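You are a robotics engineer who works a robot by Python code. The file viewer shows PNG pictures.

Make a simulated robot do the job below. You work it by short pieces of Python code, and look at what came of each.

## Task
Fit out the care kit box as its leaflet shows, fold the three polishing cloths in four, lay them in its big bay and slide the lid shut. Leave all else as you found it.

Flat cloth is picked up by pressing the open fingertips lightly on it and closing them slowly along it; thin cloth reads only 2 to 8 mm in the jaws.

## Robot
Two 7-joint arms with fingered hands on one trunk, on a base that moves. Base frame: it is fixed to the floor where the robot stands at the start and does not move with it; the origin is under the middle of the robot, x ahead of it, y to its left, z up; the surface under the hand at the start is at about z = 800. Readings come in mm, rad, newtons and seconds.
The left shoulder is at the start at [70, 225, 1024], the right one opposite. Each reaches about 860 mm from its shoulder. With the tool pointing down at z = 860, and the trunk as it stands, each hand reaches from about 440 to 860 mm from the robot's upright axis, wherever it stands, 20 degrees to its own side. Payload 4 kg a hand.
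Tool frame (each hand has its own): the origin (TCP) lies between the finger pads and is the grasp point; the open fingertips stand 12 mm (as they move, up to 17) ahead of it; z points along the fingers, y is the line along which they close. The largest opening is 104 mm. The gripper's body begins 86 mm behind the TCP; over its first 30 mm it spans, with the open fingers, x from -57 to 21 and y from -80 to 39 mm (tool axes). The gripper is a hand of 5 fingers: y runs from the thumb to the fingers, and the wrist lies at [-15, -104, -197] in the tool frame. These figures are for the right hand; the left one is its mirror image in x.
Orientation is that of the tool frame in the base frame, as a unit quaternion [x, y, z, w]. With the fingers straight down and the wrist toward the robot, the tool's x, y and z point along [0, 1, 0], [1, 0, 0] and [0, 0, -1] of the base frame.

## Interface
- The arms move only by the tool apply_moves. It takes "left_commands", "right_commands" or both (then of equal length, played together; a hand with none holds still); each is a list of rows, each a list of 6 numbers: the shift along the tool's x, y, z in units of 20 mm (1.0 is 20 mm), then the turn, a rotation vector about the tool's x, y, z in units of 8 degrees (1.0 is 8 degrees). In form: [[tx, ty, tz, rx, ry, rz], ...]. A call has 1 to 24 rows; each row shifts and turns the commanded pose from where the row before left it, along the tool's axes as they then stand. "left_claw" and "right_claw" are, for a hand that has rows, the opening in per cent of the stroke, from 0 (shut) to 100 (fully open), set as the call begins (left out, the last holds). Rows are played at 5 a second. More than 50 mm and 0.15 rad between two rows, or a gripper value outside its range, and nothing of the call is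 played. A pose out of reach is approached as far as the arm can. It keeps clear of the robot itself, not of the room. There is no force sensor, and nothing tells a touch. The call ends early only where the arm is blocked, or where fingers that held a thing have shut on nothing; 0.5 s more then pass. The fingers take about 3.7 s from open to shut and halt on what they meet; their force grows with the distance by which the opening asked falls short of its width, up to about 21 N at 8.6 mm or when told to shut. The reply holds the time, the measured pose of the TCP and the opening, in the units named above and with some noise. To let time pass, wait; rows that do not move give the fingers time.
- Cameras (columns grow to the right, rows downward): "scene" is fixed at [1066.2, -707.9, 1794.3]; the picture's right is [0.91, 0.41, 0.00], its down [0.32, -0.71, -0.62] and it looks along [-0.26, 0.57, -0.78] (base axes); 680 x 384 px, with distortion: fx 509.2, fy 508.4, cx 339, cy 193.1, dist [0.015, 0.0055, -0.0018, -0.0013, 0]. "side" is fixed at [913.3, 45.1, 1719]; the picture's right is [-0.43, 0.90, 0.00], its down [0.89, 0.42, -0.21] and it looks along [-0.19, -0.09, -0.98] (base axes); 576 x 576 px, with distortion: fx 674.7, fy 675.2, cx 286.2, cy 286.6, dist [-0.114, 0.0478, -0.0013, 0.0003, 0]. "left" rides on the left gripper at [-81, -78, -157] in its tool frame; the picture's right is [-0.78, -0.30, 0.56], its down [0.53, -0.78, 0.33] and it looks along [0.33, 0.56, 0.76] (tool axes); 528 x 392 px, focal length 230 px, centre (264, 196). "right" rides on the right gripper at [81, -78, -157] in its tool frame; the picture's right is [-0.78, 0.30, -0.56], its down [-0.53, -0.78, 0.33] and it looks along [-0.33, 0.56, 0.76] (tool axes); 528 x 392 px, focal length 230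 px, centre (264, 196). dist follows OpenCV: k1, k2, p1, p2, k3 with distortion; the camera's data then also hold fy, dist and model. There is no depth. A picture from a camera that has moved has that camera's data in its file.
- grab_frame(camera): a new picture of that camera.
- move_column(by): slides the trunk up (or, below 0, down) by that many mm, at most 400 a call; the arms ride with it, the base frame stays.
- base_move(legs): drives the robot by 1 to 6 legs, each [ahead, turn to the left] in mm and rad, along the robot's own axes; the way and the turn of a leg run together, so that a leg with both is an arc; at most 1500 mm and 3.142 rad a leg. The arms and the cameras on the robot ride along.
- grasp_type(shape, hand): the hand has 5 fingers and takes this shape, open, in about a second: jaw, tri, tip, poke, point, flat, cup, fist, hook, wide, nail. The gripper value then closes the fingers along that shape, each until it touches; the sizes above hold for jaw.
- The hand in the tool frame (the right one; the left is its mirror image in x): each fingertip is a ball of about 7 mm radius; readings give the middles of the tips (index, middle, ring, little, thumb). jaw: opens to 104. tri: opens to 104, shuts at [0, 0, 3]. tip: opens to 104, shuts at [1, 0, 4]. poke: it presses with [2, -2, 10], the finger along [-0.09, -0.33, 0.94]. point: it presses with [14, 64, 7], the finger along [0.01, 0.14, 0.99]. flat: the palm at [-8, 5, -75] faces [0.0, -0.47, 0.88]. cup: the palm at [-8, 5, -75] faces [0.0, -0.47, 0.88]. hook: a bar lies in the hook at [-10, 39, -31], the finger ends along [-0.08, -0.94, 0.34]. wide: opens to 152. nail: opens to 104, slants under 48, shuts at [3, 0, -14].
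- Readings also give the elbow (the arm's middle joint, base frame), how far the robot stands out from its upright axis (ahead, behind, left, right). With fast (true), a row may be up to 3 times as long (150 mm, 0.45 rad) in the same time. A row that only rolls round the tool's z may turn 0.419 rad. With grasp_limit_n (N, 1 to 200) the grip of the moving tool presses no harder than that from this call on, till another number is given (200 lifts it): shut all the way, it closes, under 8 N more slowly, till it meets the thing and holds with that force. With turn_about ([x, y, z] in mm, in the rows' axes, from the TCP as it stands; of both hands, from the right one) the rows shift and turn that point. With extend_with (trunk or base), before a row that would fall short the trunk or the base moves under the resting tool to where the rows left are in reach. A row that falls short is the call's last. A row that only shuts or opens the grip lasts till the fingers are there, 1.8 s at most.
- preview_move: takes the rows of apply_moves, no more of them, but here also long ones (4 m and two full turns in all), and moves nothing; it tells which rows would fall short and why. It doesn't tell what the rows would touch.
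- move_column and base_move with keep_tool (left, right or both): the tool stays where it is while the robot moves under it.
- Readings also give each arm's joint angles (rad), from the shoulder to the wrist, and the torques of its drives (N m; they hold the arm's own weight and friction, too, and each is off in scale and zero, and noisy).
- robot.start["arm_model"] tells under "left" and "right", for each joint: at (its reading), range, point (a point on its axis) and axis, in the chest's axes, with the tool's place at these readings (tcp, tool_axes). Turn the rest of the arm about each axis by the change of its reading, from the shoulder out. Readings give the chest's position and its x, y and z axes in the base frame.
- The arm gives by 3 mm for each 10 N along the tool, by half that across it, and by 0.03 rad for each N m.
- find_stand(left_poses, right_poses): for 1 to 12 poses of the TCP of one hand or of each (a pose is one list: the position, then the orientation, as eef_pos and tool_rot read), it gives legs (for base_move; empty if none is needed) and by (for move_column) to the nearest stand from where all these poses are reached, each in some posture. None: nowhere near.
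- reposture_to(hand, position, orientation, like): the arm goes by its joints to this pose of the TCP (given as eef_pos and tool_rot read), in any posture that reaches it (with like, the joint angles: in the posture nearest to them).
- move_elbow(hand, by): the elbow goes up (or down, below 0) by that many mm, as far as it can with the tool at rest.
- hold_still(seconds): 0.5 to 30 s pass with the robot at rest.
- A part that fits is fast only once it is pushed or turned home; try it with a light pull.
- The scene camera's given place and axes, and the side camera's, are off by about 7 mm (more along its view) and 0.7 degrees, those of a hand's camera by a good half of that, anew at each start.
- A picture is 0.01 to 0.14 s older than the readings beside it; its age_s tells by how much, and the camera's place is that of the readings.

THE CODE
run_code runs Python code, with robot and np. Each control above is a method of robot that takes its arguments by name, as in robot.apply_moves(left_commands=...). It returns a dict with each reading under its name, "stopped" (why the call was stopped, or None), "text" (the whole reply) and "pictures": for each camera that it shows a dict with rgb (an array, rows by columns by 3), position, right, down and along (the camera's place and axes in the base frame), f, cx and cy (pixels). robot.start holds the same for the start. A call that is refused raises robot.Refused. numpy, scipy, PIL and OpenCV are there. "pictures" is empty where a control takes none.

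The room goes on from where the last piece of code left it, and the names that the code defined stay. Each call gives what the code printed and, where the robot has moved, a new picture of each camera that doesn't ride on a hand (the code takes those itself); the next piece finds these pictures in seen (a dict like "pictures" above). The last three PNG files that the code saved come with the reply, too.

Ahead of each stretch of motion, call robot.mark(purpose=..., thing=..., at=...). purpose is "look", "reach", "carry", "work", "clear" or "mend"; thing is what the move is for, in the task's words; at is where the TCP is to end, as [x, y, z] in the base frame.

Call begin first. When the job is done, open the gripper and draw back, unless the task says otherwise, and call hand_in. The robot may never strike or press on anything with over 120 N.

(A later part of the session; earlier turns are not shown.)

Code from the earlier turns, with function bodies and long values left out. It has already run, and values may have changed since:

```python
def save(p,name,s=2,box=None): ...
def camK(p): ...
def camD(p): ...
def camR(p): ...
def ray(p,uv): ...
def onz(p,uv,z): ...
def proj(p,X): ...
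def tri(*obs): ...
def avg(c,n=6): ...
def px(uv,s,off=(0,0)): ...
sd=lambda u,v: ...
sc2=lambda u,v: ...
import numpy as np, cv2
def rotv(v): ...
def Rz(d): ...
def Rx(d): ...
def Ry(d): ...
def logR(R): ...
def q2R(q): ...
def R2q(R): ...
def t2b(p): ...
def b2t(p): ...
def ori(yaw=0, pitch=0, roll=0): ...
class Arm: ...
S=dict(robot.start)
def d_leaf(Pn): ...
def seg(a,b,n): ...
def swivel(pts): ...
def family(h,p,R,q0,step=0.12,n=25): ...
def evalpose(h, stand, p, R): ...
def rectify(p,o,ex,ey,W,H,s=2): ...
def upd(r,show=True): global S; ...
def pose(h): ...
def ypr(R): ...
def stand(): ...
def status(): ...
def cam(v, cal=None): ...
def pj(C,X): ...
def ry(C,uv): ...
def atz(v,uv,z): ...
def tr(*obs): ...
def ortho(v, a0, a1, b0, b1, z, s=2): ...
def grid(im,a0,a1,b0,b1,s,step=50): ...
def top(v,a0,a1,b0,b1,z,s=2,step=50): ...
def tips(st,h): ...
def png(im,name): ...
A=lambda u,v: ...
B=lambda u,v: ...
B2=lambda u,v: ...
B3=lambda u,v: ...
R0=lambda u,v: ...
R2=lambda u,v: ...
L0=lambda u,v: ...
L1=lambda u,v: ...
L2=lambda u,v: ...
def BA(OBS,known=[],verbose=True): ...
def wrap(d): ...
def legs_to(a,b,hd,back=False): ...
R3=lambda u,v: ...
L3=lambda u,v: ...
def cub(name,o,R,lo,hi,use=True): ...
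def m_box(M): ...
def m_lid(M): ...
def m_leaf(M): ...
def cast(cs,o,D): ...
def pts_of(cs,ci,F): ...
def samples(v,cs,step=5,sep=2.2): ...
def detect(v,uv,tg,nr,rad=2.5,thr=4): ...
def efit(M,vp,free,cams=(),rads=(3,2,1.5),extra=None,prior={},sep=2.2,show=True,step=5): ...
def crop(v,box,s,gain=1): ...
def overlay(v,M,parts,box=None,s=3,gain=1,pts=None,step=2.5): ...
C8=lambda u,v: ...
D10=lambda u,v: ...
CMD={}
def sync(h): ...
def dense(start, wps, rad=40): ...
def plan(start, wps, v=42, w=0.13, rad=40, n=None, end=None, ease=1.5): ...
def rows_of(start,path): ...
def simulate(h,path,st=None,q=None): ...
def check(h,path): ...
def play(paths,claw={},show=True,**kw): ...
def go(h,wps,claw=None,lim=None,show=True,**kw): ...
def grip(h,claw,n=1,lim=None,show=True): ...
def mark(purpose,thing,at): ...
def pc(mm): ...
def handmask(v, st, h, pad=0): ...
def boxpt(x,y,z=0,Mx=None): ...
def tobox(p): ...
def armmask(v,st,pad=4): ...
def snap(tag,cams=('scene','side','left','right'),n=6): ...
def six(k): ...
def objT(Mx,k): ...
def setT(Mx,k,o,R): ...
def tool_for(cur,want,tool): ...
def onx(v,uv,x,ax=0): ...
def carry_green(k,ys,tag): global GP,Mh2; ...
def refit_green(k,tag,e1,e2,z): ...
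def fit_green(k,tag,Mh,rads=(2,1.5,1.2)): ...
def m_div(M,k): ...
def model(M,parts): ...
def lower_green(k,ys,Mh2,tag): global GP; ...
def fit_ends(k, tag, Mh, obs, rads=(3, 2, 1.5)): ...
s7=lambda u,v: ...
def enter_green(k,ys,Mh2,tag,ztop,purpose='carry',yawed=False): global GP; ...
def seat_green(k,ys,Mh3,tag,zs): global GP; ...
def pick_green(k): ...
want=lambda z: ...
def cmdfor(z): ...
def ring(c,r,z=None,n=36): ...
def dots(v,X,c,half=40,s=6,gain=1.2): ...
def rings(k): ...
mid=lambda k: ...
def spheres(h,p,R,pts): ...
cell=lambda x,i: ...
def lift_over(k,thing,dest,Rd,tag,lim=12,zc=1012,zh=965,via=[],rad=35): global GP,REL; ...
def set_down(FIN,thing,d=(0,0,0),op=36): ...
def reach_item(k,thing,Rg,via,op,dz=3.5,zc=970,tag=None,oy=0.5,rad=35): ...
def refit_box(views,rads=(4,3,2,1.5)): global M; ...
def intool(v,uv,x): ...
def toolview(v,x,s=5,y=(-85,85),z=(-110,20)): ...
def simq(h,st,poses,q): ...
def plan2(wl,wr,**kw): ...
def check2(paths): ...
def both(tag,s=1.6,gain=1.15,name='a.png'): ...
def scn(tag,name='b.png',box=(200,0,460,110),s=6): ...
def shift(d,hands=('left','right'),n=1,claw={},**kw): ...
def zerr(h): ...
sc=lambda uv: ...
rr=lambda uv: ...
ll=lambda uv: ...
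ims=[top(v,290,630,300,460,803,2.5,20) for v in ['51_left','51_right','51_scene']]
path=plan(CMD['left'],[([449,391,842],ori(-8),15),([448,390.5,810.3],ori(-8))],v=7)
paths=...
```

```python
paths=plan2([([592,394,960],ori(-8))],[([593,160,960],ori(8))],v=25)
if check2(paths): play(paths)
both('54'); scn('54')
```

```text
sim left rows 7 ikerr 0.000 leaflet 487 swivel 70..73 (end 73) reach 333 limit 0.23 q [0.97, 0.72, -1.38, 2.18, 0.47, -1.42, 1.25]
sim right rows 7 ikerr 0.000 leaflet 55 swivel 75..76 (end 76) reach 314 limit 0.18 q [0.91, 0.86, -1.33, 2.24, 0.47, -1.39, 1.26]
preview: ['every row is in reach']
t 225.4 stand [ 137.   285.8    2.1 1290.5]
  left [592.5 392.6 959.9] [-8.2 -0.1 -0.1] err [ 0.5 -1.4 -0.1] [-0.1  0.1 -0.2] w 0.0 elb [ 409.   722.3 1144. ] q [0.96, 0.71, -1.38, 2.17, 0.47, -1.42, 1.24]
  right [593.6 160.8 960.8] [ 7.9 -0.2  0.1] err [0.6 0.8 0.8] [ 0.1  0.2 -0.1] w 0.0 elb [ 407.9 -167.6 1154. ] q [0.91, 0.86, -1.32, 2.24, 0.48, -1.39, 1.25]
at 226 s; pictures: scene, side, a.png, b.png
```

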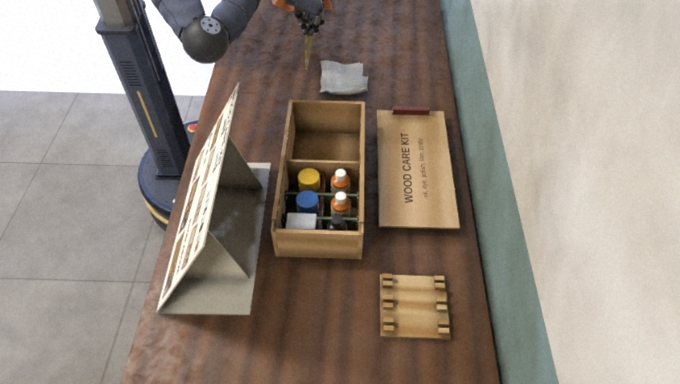

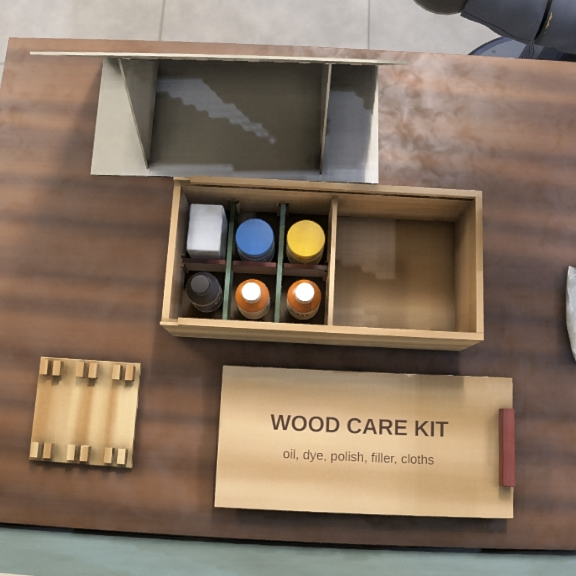

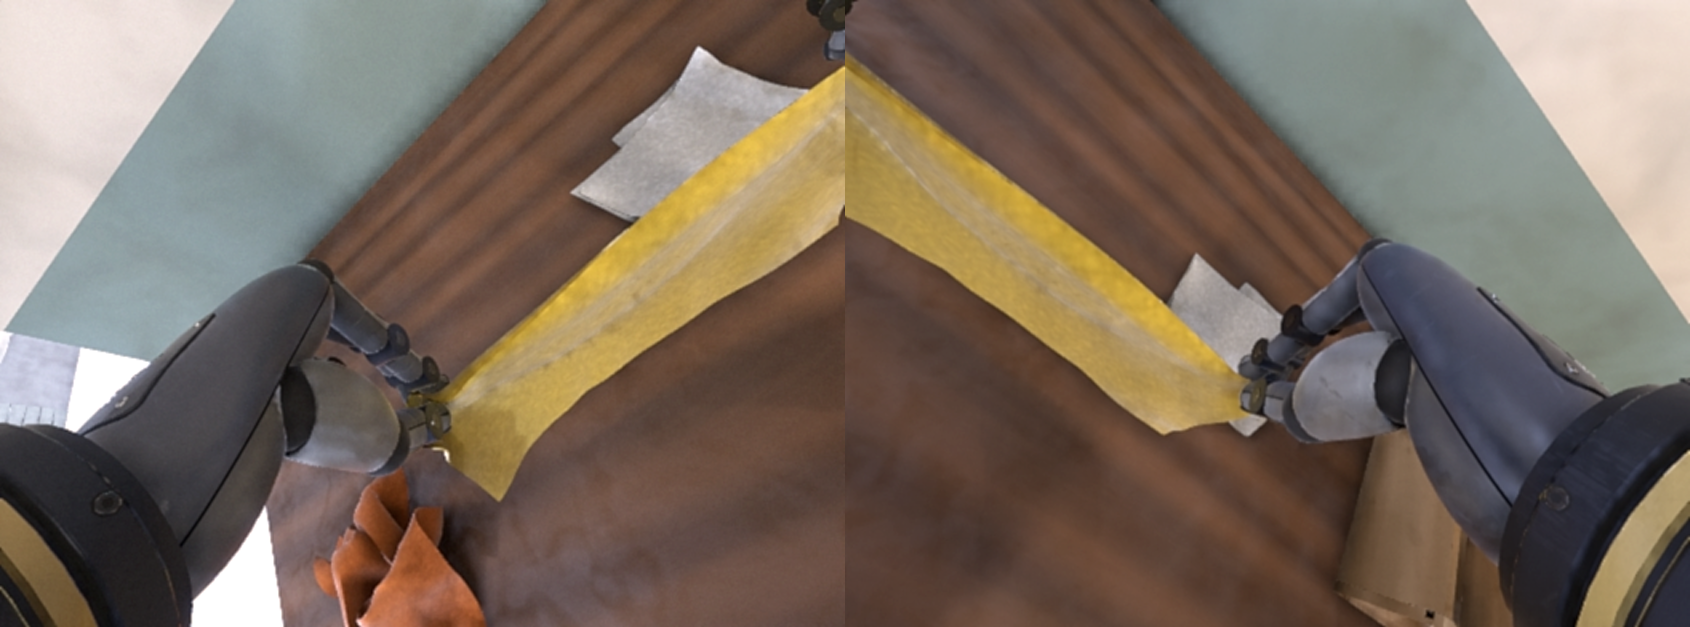

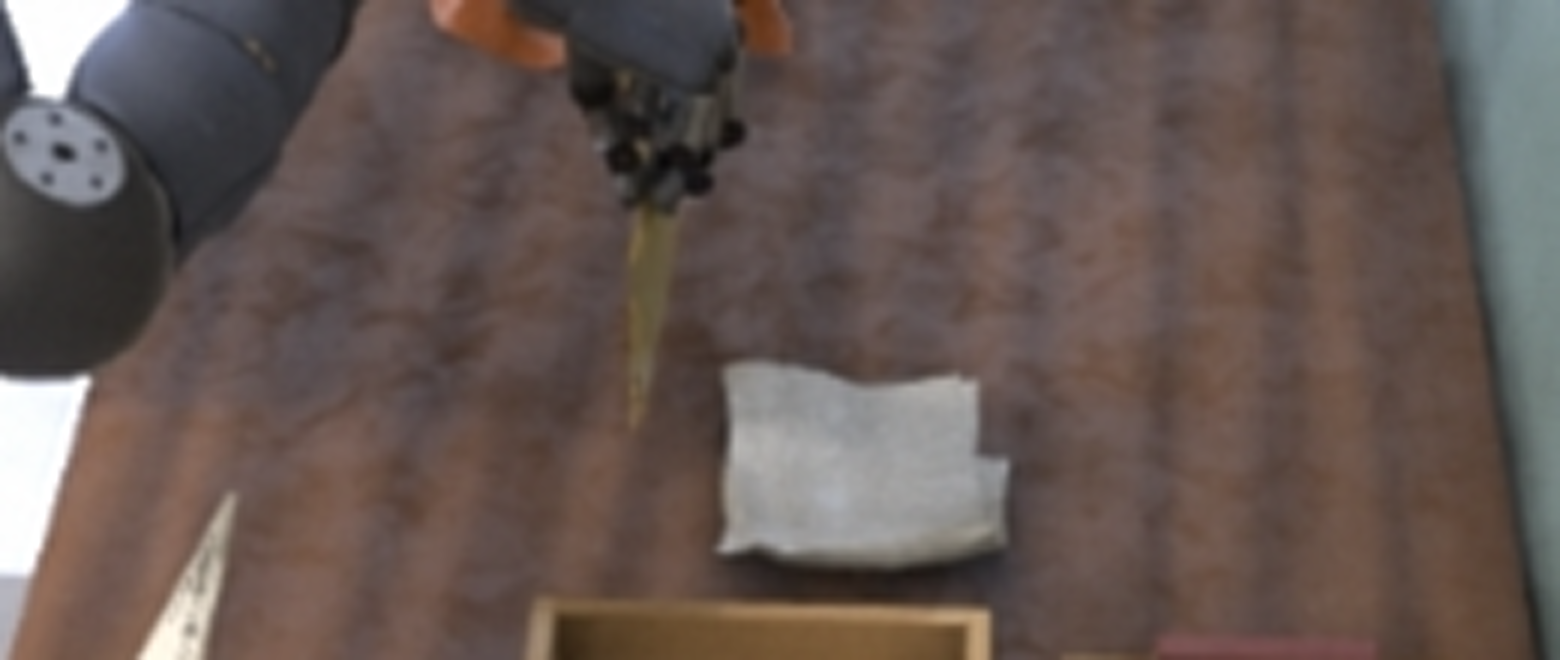

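```python
def pts3(tag):
    return (lambda uv:(tag+'_left',px(uv,1.6,(0,0)))),(lambda uv:(tag+'_right',px((uv[0]-845,uv[1]),1.6,(0,0)))),(lambda uv:(tag+'_scene',px(uv,6,(200,0))))
ll,rr,sc=pts3('54')
print(tr(rr((1162,434)),sc((632,430))))
for z in (820,835,850,865): print(z,atz(*ll((500,501)),z),atz(*ll((680,330)),z),atz(*rr((1000,305)),z))
png(np.hstack([crop('54_left',(230,30,528,330),3),crop('54_right',(0,30,298,330),3)]),'a.png')
```

```text
(array([575.9, 156.2, 821.4]), [0.0, 0.0])
820 [553.9 439.6 820. ] [579.5 260.5 820. ] [584.9 303.4 820. ]
835 [551.5 433.5 835. ] [575.8 263.5 835. ] [580.8 299.6 835. ]
850 [549.1 427.5 850. ] [572.  266.4 850. ] [576.7 295.9 850. ]
865 [546.7 421.5 865. ] [568.3 269.4 865. ] [572.7 292.1 865. ]
at 226 s; pictures: a.png
```

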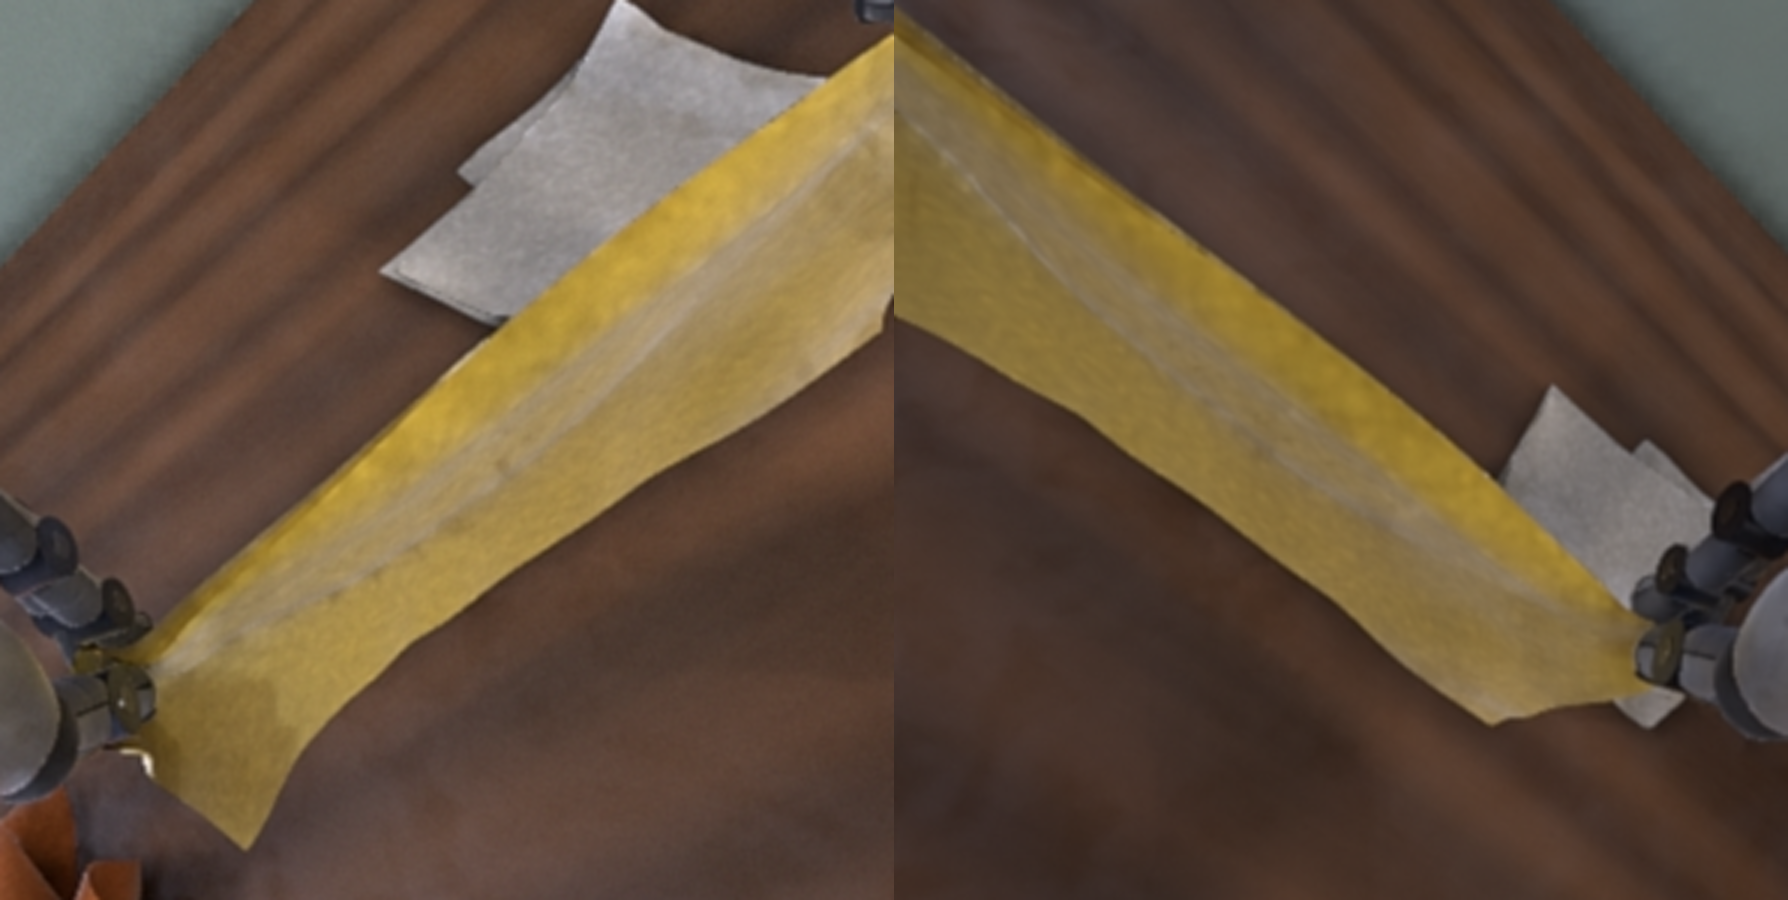

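```python
mark('work','yellow cloth',[410,277,826])
paths=plan2([([600,394,940],ori(-8,30))],[([600,160,946],ori(8,30))],v=20,w=0.11)
ok=check2(paths)
for h,b,y in [('left',394,-8),('right',160,8)]:
    q=simulate(h,paths[h]); simulate(h,plan(paths[h][-1],[([575,b,926],ori(y,30),15),([520,b,906],ori(y,28),30),([455,b,862],ori(y,22),30),([410,b,826],ori(y,16))],v=16),q=q)
```

```text
sim left rows 7 ikerr 0.000 leaflet 491 swivel 72..73 (end 72) reach 330 limit 0.28 q [0.7, 0.78, -1.52, 2.2, -0.44, -1.26, 1.54]
sim right rows 7 ikerr 0.000 leaflet 56 swivel 76..76 (end 76) reach 312 limit 0.21 q [0.63, 0.91, -1.46, 2.27, -0.46, -1.25, 1.57]
preview: ['every row is in reach']
sim left rows 7 ikerr 0.000 leaflet 491 swivel 72..73 (end 72) reach 330 limit 0.28 q [0.7, 0.78, -1.52, 2.2, -0.44, -1.26, 1.54]
sim left rows 16 ikerr 0.000 leaflet 497 swivel 43..72 (end 43) reach 325 limit 0.24 q [0.35, 0.78, -1.75, 2.22, -0.72, -1.41, 1.65]
sim right rows 7 ikerr 0.000 leaflet 56 swivel 76..76 (end 76) reach 312 limit 0.21 q [0.63, 0.91, -1.46, 2.27, -0.46, -1.25, 1.57]
sim right rows 16 ikerr 0.000 leaflet 73 swivel 44..76 (end 44) reach 313 limit 0.20 q [0.26, 0.87, -1.69, 2.25, -0.77, -1.4, 1.7]
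at 226 s; pictures: scene, side
```

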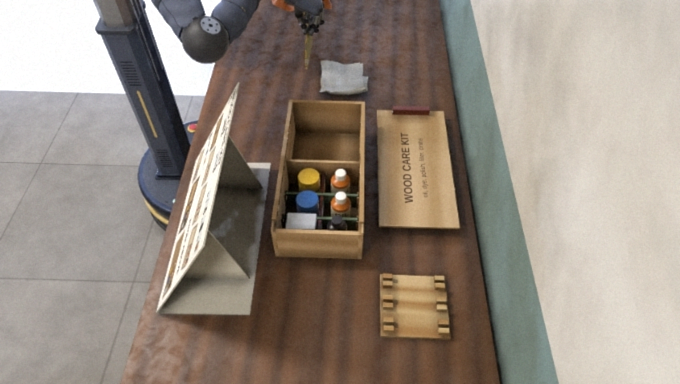

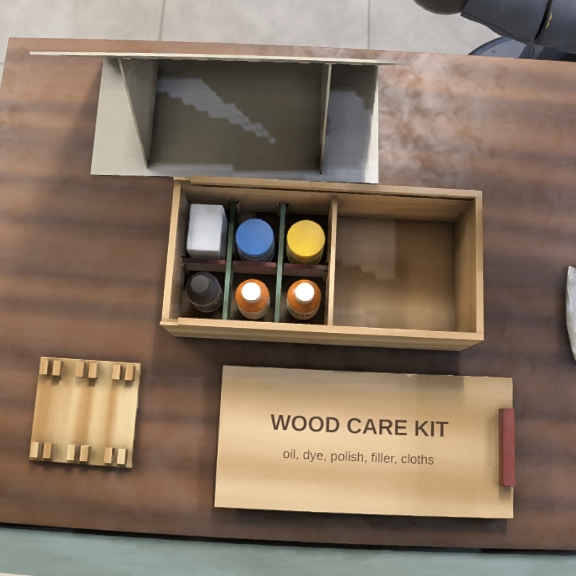

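```python
paths=plan2([([598,394,940],ori(-8,28),15),([570,394,921],ori(-8,30),15),([525,394,902],ori(-8,28))],[([598,160,946],ori(8,28),15),([570,160,928],ori(8,30),15),([525,160,909],ori(8,28))],v=14,w=0.11)
if check2(paths): play(paths)
both('55'); scn('55')
```

```text
sim left rows 12 ikerr 0.000 leaflet 491 swivel 66..73 (end 66) reach 330 limit 0.26 q [0.55, 0.8, -1.63, 2.26, -0.64, -1.34, 1.59]
sim right rows 12 ikerr 0.000 leaflet 56 swivel 71..76 (end 71) reach 311 limit 0.19 q [0.46, 0.92, -1.56, 2.32, -0.68, -1.34, 1.63]
preview: ['every row is in reach']
t 229.1 stand [ 137.2  285.9    2.1 1290.8]
  left [526.1 392.8 901.6] [-7.7 28.3 -0.1] err [ 1.1 -1.2 -0.4] [-0.2 -0.3  0.2] w 0.0 elb [ 314.7  737.7 1078. ] q [0.53, 0.79, -1.61, 2.25, -0.65, -1.34, 1.59]
  right [525.8 160.7 909.3] [ 7.7 28.1  0.4] err [0.8 0.7 0.3] [ 0.3 -0.  -0.1] w 0.0 elb [ 321.1 -183.5 1099. ] q [0.47, 0.92, -1.57, 2.32, -0.68, -1.34, 1.64]
at 229 s; pictures: scene, side, a.png, b.png
```

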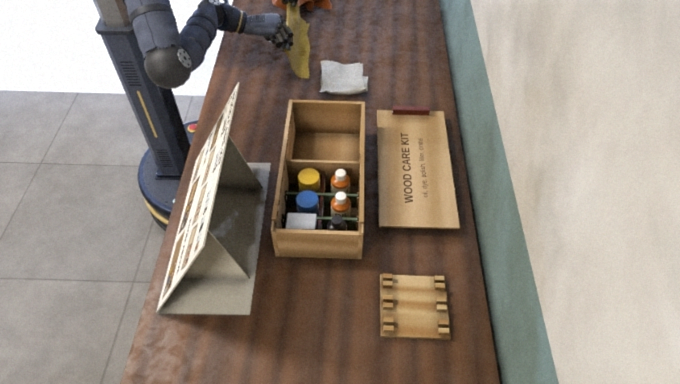

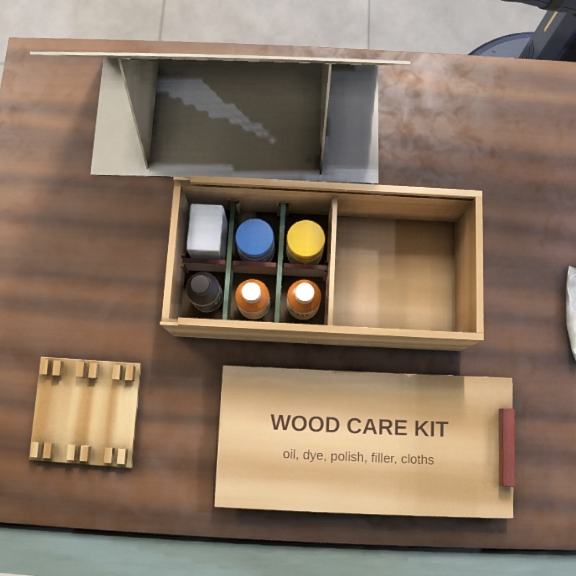

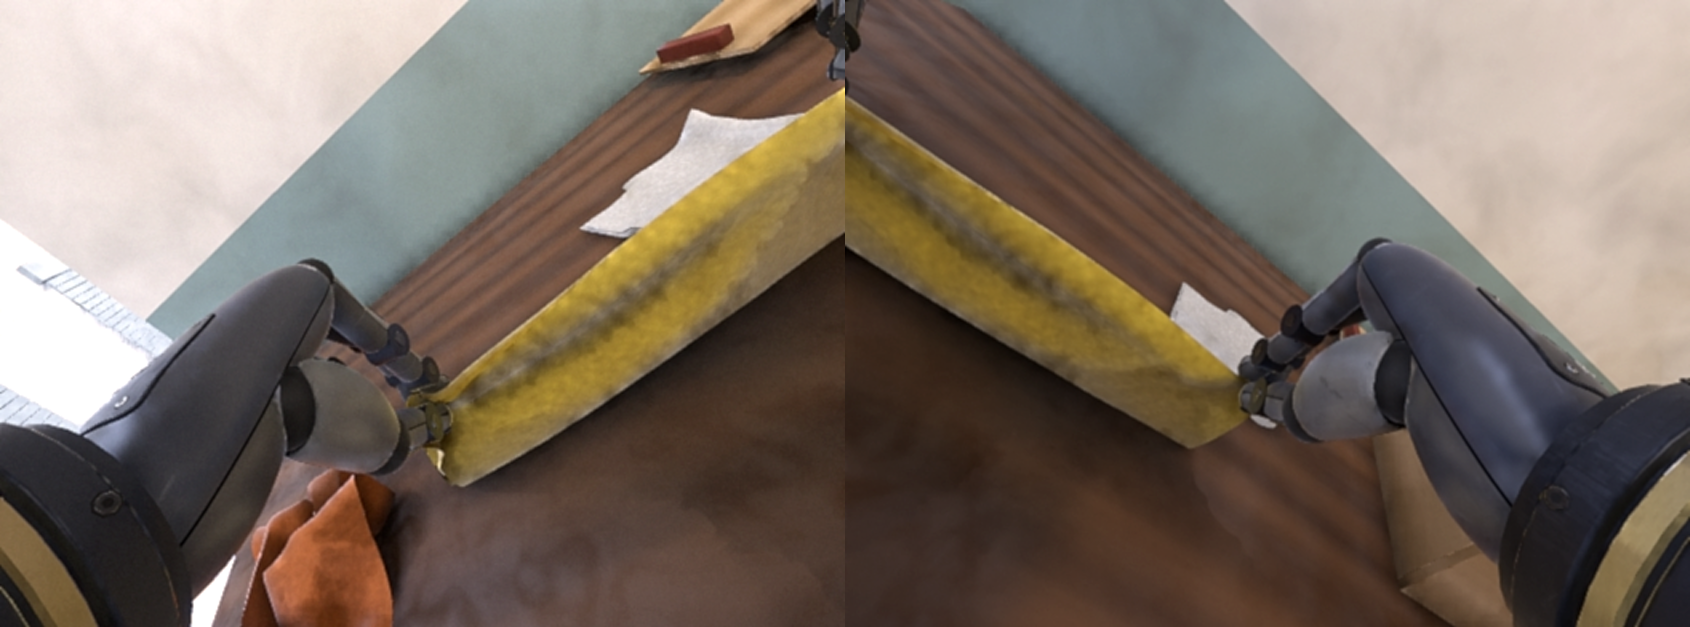

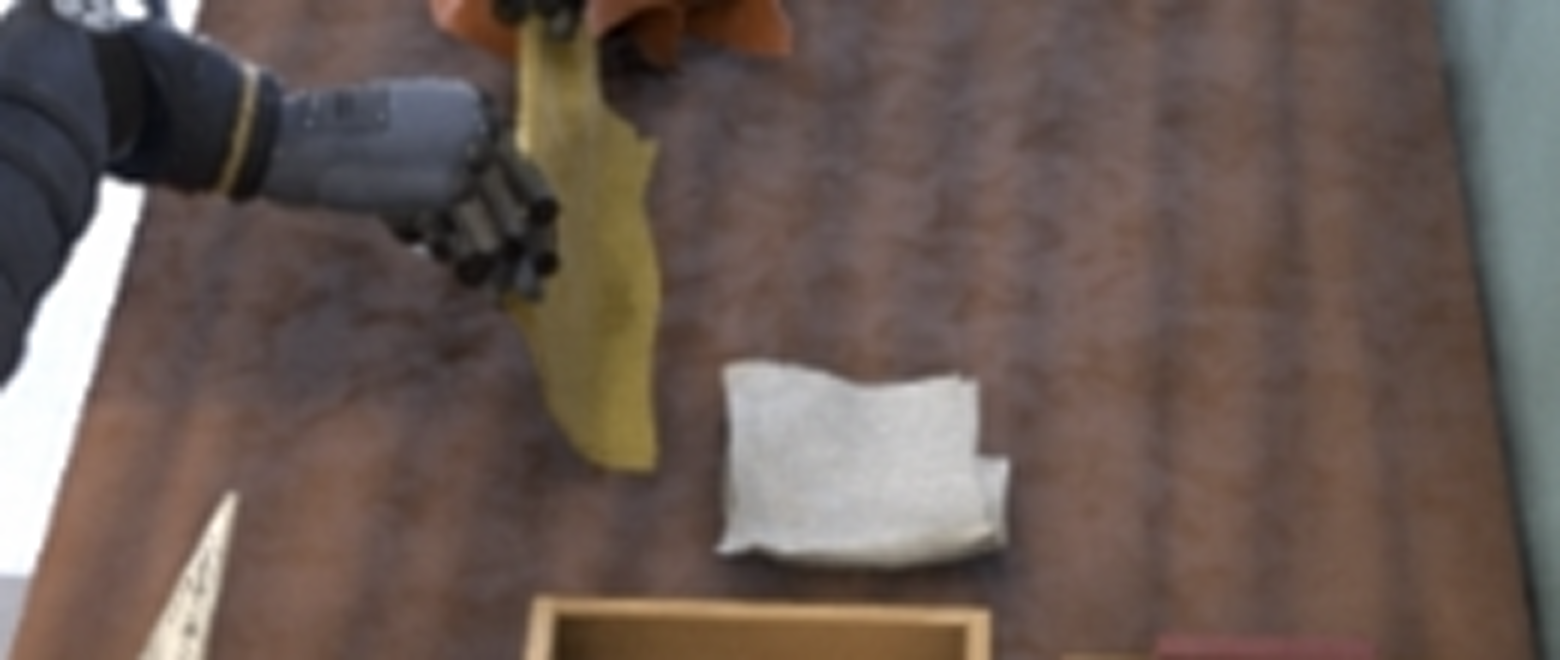

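```python
paths=plan2([([470,394,858],ori(-8,25),25),([438,394,826],ori(-8,20))],[([470,160,861],ori(8,25),25),([438,160,826],ori(8,20))],v=16)
if check2(paths): play(paths)
both('56a')
mark('clear','yellow cloth',[480,277,890])
shift([-3,0,1],n=5,claw={'left':pc(36),'right':pc(36)})
paths=plan2([([433,396,850],ori(-12,18),15),([470,405,890],ori(-35,10))],[([433,158,850],ori(12,18),15),([490,150,890],ori(35,10))],v=25)
if check2(paths): play(paths,{'left':pc(44),'right':pc(44)})
both('56',name='c.png'); scn('56')
```

```text
sim left rows 10 ikerr 0.000 leaflet 501 swivel 50..65 (end 50) reach 335 limit 0.26 q [0.36, 0.77, -1.72, 2.17, -0.75, -1.37, 1.68]
sim right rows 10 ikerr 0.000 leaflet 91 swivel 53..71 (end 53) reach 326 limit 0.20 q [0.3, 0.87, -1.68, 2.2, -0.81, -1.36, 1.74]
preview: ['every row is in reach']
t 231.7 stand [ 137.   285.8    2.1 1290.5]
  left [438.4 392.8 825.5] [-7.7 20.   0.1] err [ 0.4 -1.2 -0.5] [0.1 0.  0.3] w 0.0 elb [ 281.1  730.  1055. ] q [0.38, 0.76, -1.74, 2.17, -0.75, -1.38, 1.68]
  right [438.6 161.  827.2] [ 7.8 19.7  0.1] err [0.6 1.  1.2] [ 0.1  0.3 -0.1] w 0.0 elb [ 287.7 -172.8 1071. ] q [0.3, 0.87, -1.68, 2.21, -0.8, -1.36, 1.73]
t 233.9 stand [ 137.   285.8    2.1 1290.5]
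  left [435.5 392.7 827.1] [-7.7 20.   0. ] err [ 0.5 -1.3  0.1] [-0.  -0.   0.3] w 35.4 elb [ 280.2  730.4 1055. ] q [0.38, 0.76, -1.74, 2.18, -0.75, -1.39, 1.68]
  right [435.3 160.9 828.1] [ 7.8 19.7  0.1] err [0.3 0.9 1.1] [ 0.1  0.3 -0.1] w 35.5 elb [ 286.4 -173.4 1071. ] q [0.29, 0.87, -1.68, 2.21, -0.8, -1.37, 1.73]
sim left rows 6 ikerr 0.000 leaflet 510 swivel 52..90 (end 90) reach 323 limit 0.15 q [0.82, 1.02, -1.77, 2.36, -0.13, -0.88, 1.24]
sim right rows 6 ikerr 0.000 leaflet 108 swivel 55..95 (end 95) reach 315 limit 0.14 q [0.75, 1.15, -1.68, 2.36, -0.13, -0.8, 1.25]
preview: ['every row is in reach']
t 235.6 stand [ 136.8  286.     2.1 1290.7]
  left [470.1 403.9 890.8] [-34.8  10.3  -0. ] err [ 0.1 -1.1  0.8] [-0.2 -0.2  0.2] w 42.2 elb [ 323.2  789.4 1157. ] q [0.81, 1.02, -1.76, 2.37, -0.14, -0.89, 1.25]
  right [490.7 151.7 891.2] [35.  10.   0.3] err [0.7 1.7 1.2] [0.2 0.2 0. ] w 41.7 elb [ 329.8 -225.  1177. ] q [0.76, 1.14, -1.68, 2.36, -0.12, -0.8, 1.25]
at 236 s; pictures: scene, side, a.png, c.png, b.png
```

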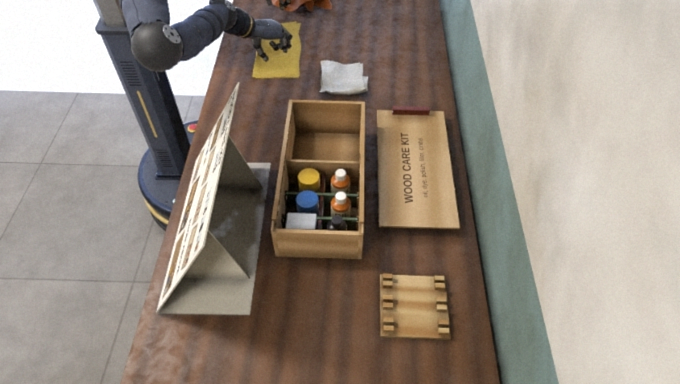

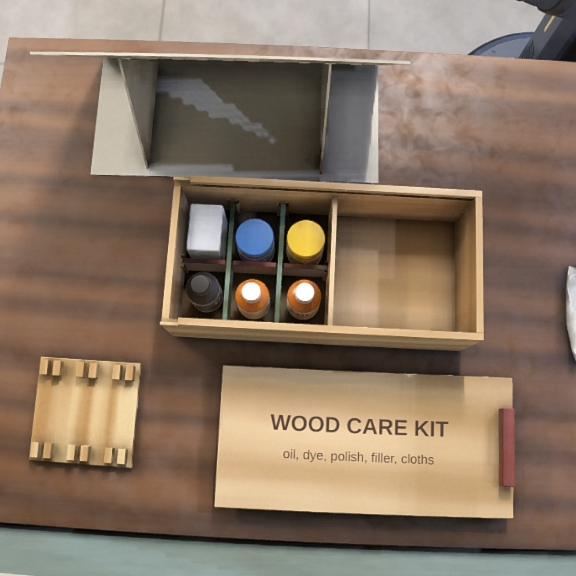

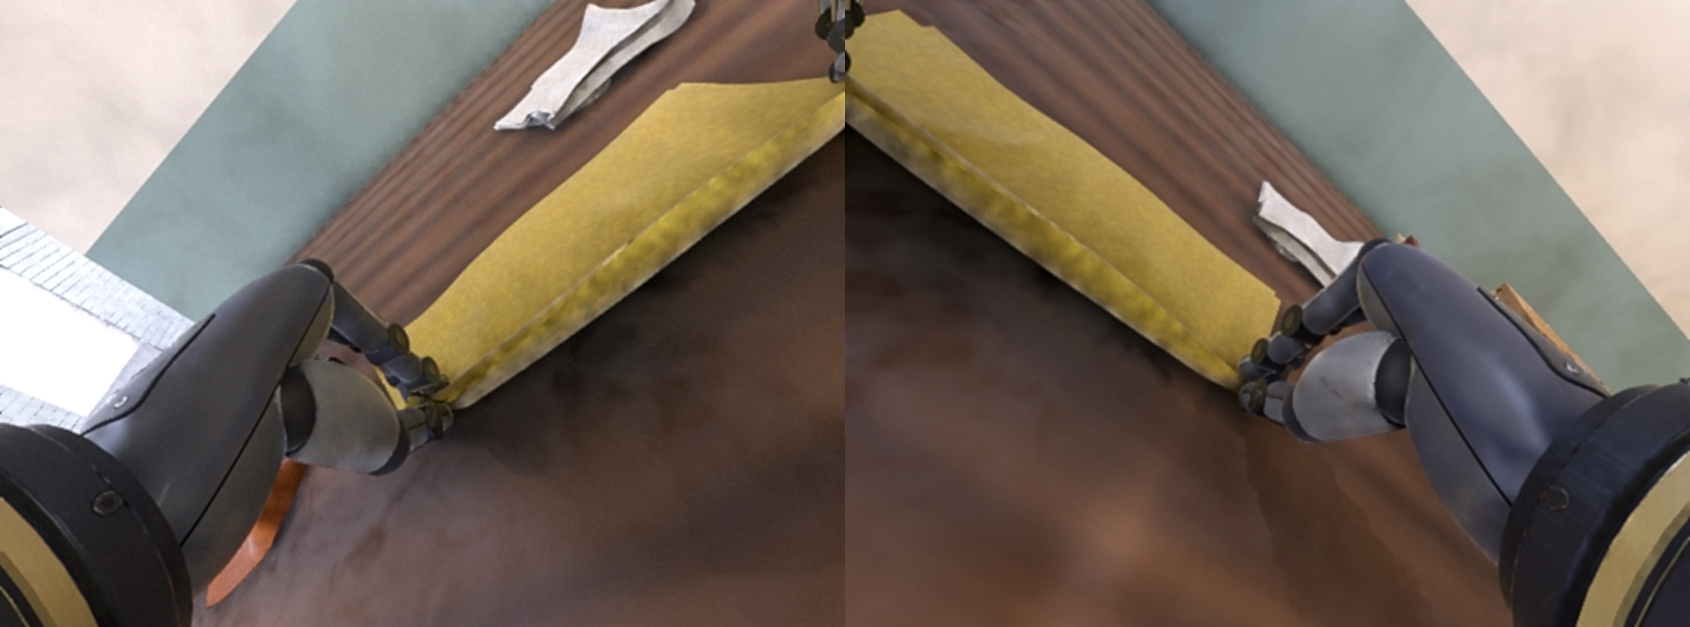

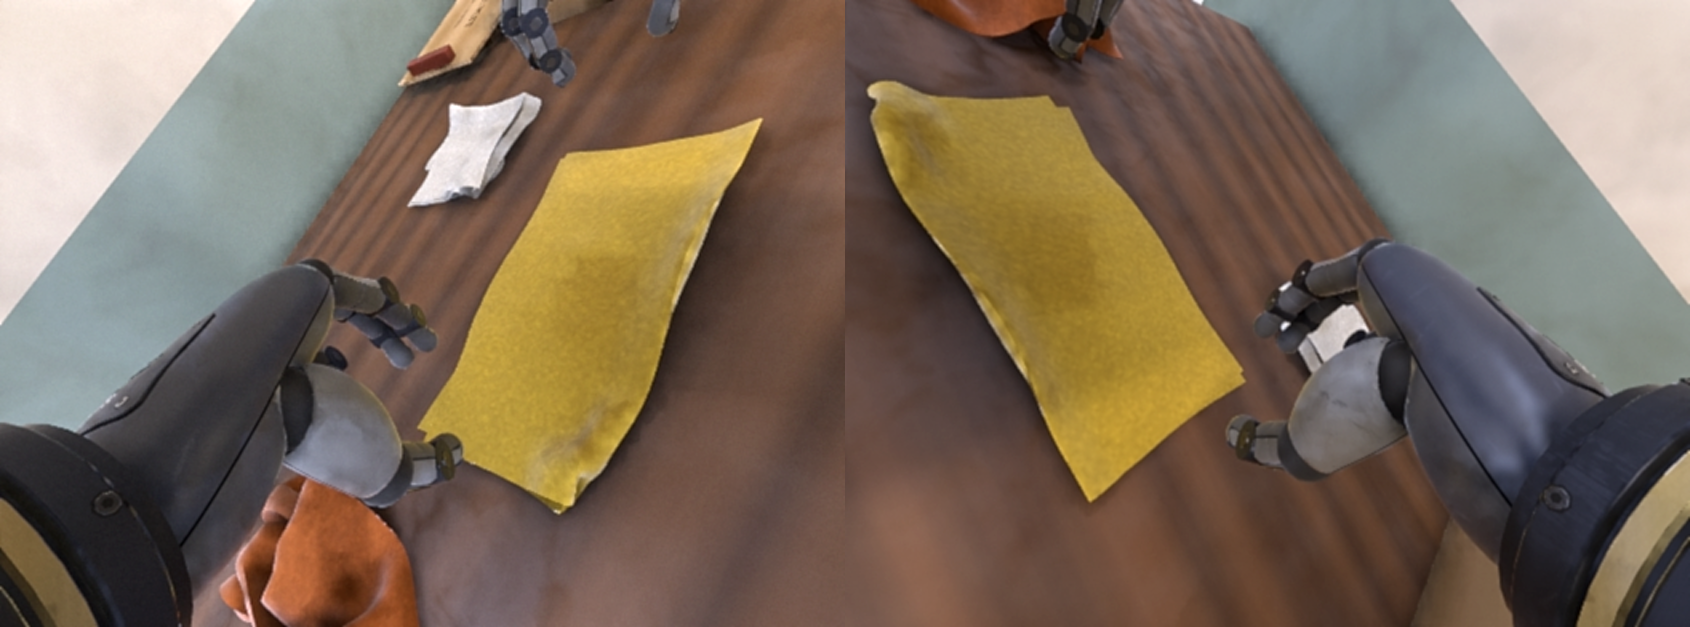

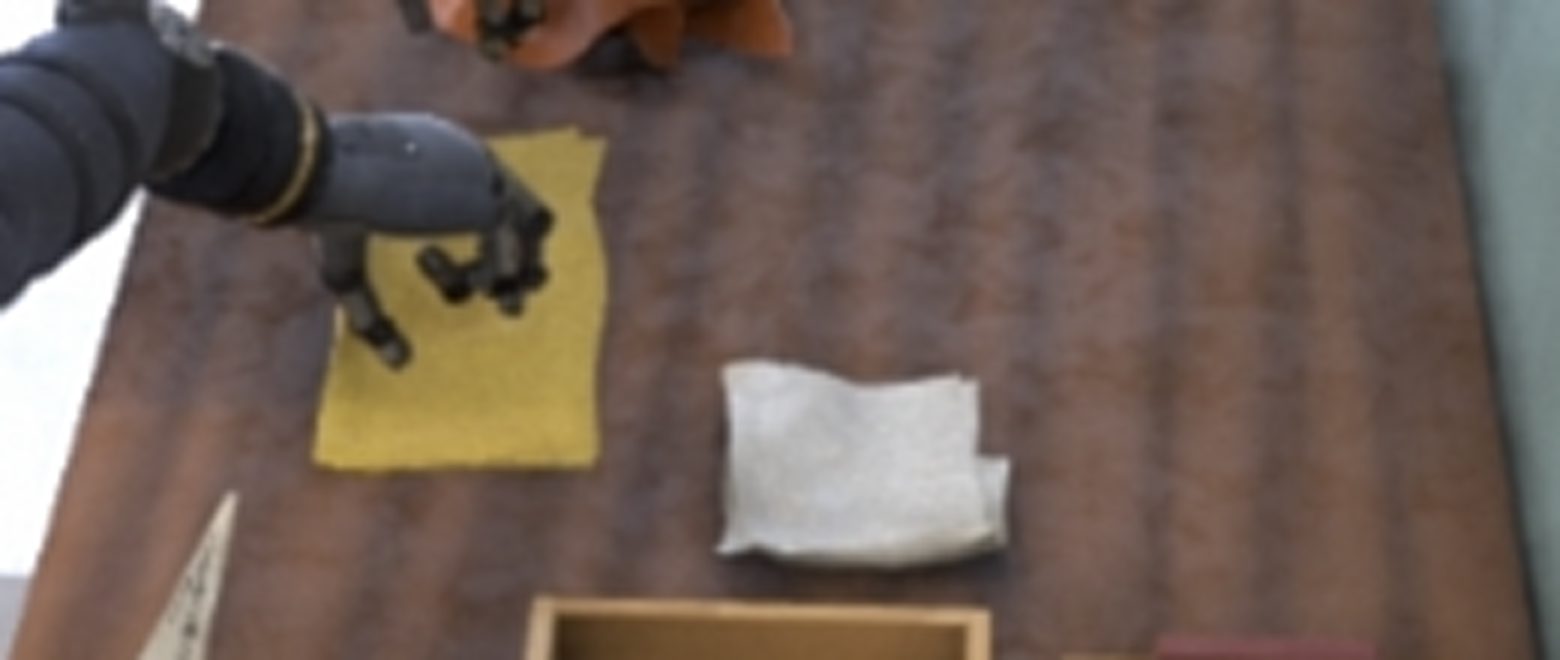

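```python
ims=[top(v,370,600,110,470,804,2,20) for v in ['56_left','56_right','56_scene']]
png(np.vstack([np.hstack(ims[:2]),np.hstack([ims[2],ims[2]*0])]),'a.png')
```

```text
at 236 s; pictures: a.png
```

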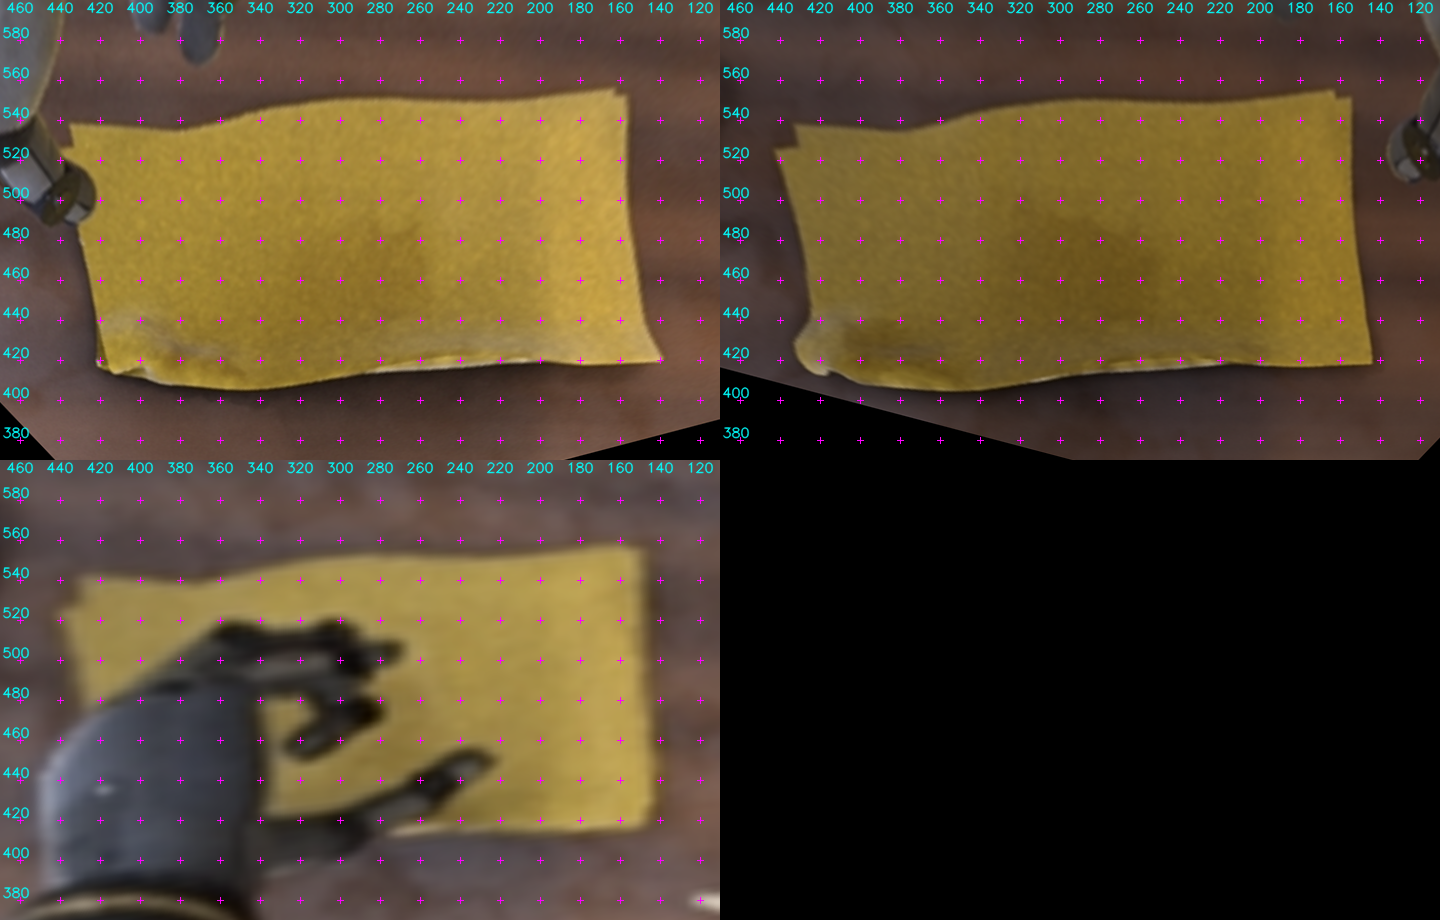

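```python
yl,yr=-84,92
wl=[([434,335,878],ori(-68),40),([432,285,845],ori(yl),20),([432,284.8,813.2],ori(yl))]
wr=[([530,245,878],ori(74),40),([528,294,845],ori(yr),20),([528,294.5,813.2],ori(yr))]
paths=plan2(wl,wr,v=30,end=(15,7))
ok=check2(paths)
for h,a,y,sg in [('left',432,-90,-1),('right',528.5,88,1)]:
    q=simulate(h,paths[h]); pa=plan(paths[h][-1],[([a,295,950],ori(y))]); q=simulate(h,pa,q=q)
    pb=plan(pa[-1],[([a,290,935],ori(y,25*sg),15),([a,200,905],ori(y,20*sg),30),([a,120,865],ori(y,12*sg),30),([a,65,828],ori(y,7+7*sg))],v=16); simulate(h,pb,q=q)
```

```text
sim left rows 14 ikerr 0.000 leaflet 425 swivel 89..99 (end 97) reach 388 limit 0.15 q [1.16, 0.48, -2.12, 1.97, 0.53, -0.5, 0.52]
sim right rows 14 ikerr 0.000 leaflet 82 swivel 94..127 (end 127) reach 453 limit 0.13 q [1.49, 0.29, -2.44, 1.7, 1.27, -0.06, 0.03]
preview: ['every row is in reach']
sim left rows 14 ikerr 0.000 leaflet 425 swivel 89..99 (end 97) reach 388 limit 0.15 q [1.16, 0.48, -2.12, 1.97, 0.53, -0.5, 0.52]
sim left rows 5 ikerr 0.000 leaflet 425 swivel 98..110 (end 110) reach 379 limit 0.25 q [1.62, 0.51, -2.18, 2.26, 0.92, -0.49, 0.43]
sim left rows 21 ikerr 0.000 leaflet 209 swivel 99..117 (end 99) reach 501 limit 0.18 q [1.24, -0.22, -2.14, 1.48, 0.9, -0.47, 0.53]
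sim right rows 14 ikerr 0.000 leaflet 82 swivel 94..127 (end 127) reach 453 limit 0.13 q [1.49, 0.29, -2.44, 1.7, 1.27, -0.06, 0.03]
sim right rows 5 ikerr 0.000 leaflet 212 swivel 122..125 (end 122) reach 445 limit 0.15 q [1.78, 0.44, -2.31, 2.01, 1.38, -0.26, 0.11]
sim right rows 21 ikerr 0.001 leaflet 27 swivel 122..136 (end 136) reach 463 limit 0.02 q [1.47, 0.98, -2.5, 1.65, 0.09, 0.54, 0.73]
at 236 s; pictures: scene, side
```

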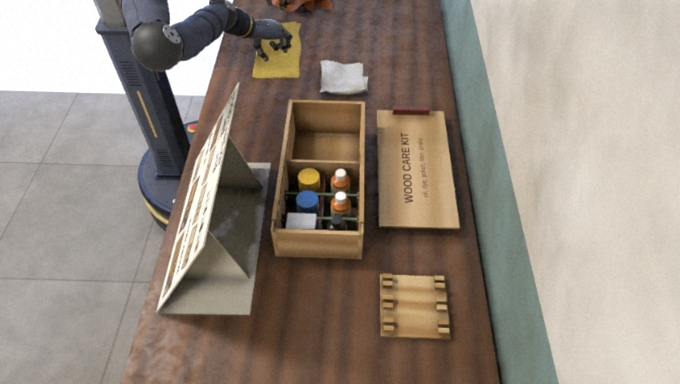

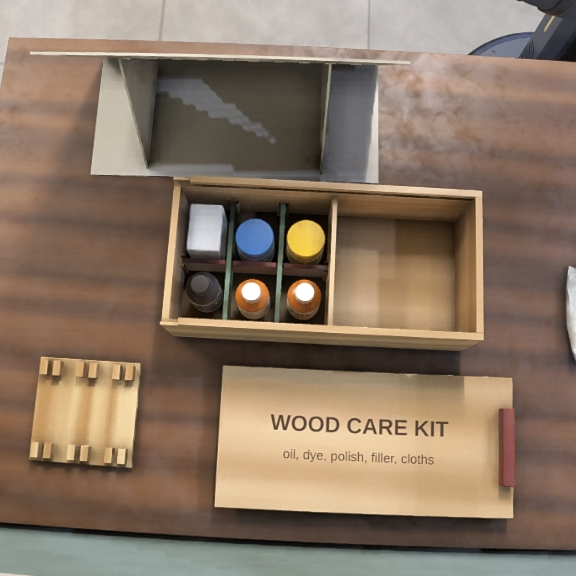

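```python
mark('reach','yellow cloth',[480,290,812])
yl,yr=-84,88
wl=[([434,335,878],ori(-68),40),([432,285,845],ori(yl),20),([432,284.8,811.5],ori(yl))]
wr=[([530,245,878],ori(72),40),([528,294,845],ori(yr),20),([528,294.5,811.2],ori(yr))]
paths=plan2(wl,wr,v=30,end=(15,6))
if check2(paths): play(paths,{'left':pc(46),'right':pc(46)})
both('57'); print(tips(S,'left'),tips(S,'right'))
```

```text
sim left rows 14 ikerr 0.000 leaflet 425 swivel 89..98 (end 97) reach 389 limit 0.15 q [1.16, 0.48, -2.12, 1.97, 0.53, -0.5, 0.52]
sim right rows 14 ikerr 0.000 leaflet 81 swivel 94..117 (end 116) reach 448 limit 0.17 q [1.38, 0.39, -2.28, 1.72, 1.09, -0.2, 0.14]
preview: ['every row is in reach']
t 238.8 stand [ 136.6  286.     2.1 1290.3]
  left [432.9 283.4 813.4] [-84.    0.2  -0.1] err [ 0.9 -1.4  1.9] [-0.2  0.   0. ] w 44.5 elb [ 465.3  659.9 1160. ] q [1.16, 0.48, -2.12, 1.97, 0.54, -0.5, 0.51]
  right [528.  295.4 813.8] [88.2  0.   0.2] err [-0.   0.9  2.6] [0.  0.2 0.2] w 45.2 elb [ 524.5  -33.1 1226. ] q [1.41, 0.38, -2.31, 1.72, 1.1, -0.18, 0.15]
[[426.6 254.4 809.4]
 [445.2 254.3 810. ]
 [456.8 293.2 868.4]
 [468.4 295.2 874.8]
 [429.6 313.6 810.6]] [[519.4 325.3 810. ]
 [537.6 325.1 810.2]
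 [552.4 287.6 869.1]
 [565.  286.7 874.3]
 [526.8 264.7 810. ]]
at 240 s; pictures: scene, side, a.png
```

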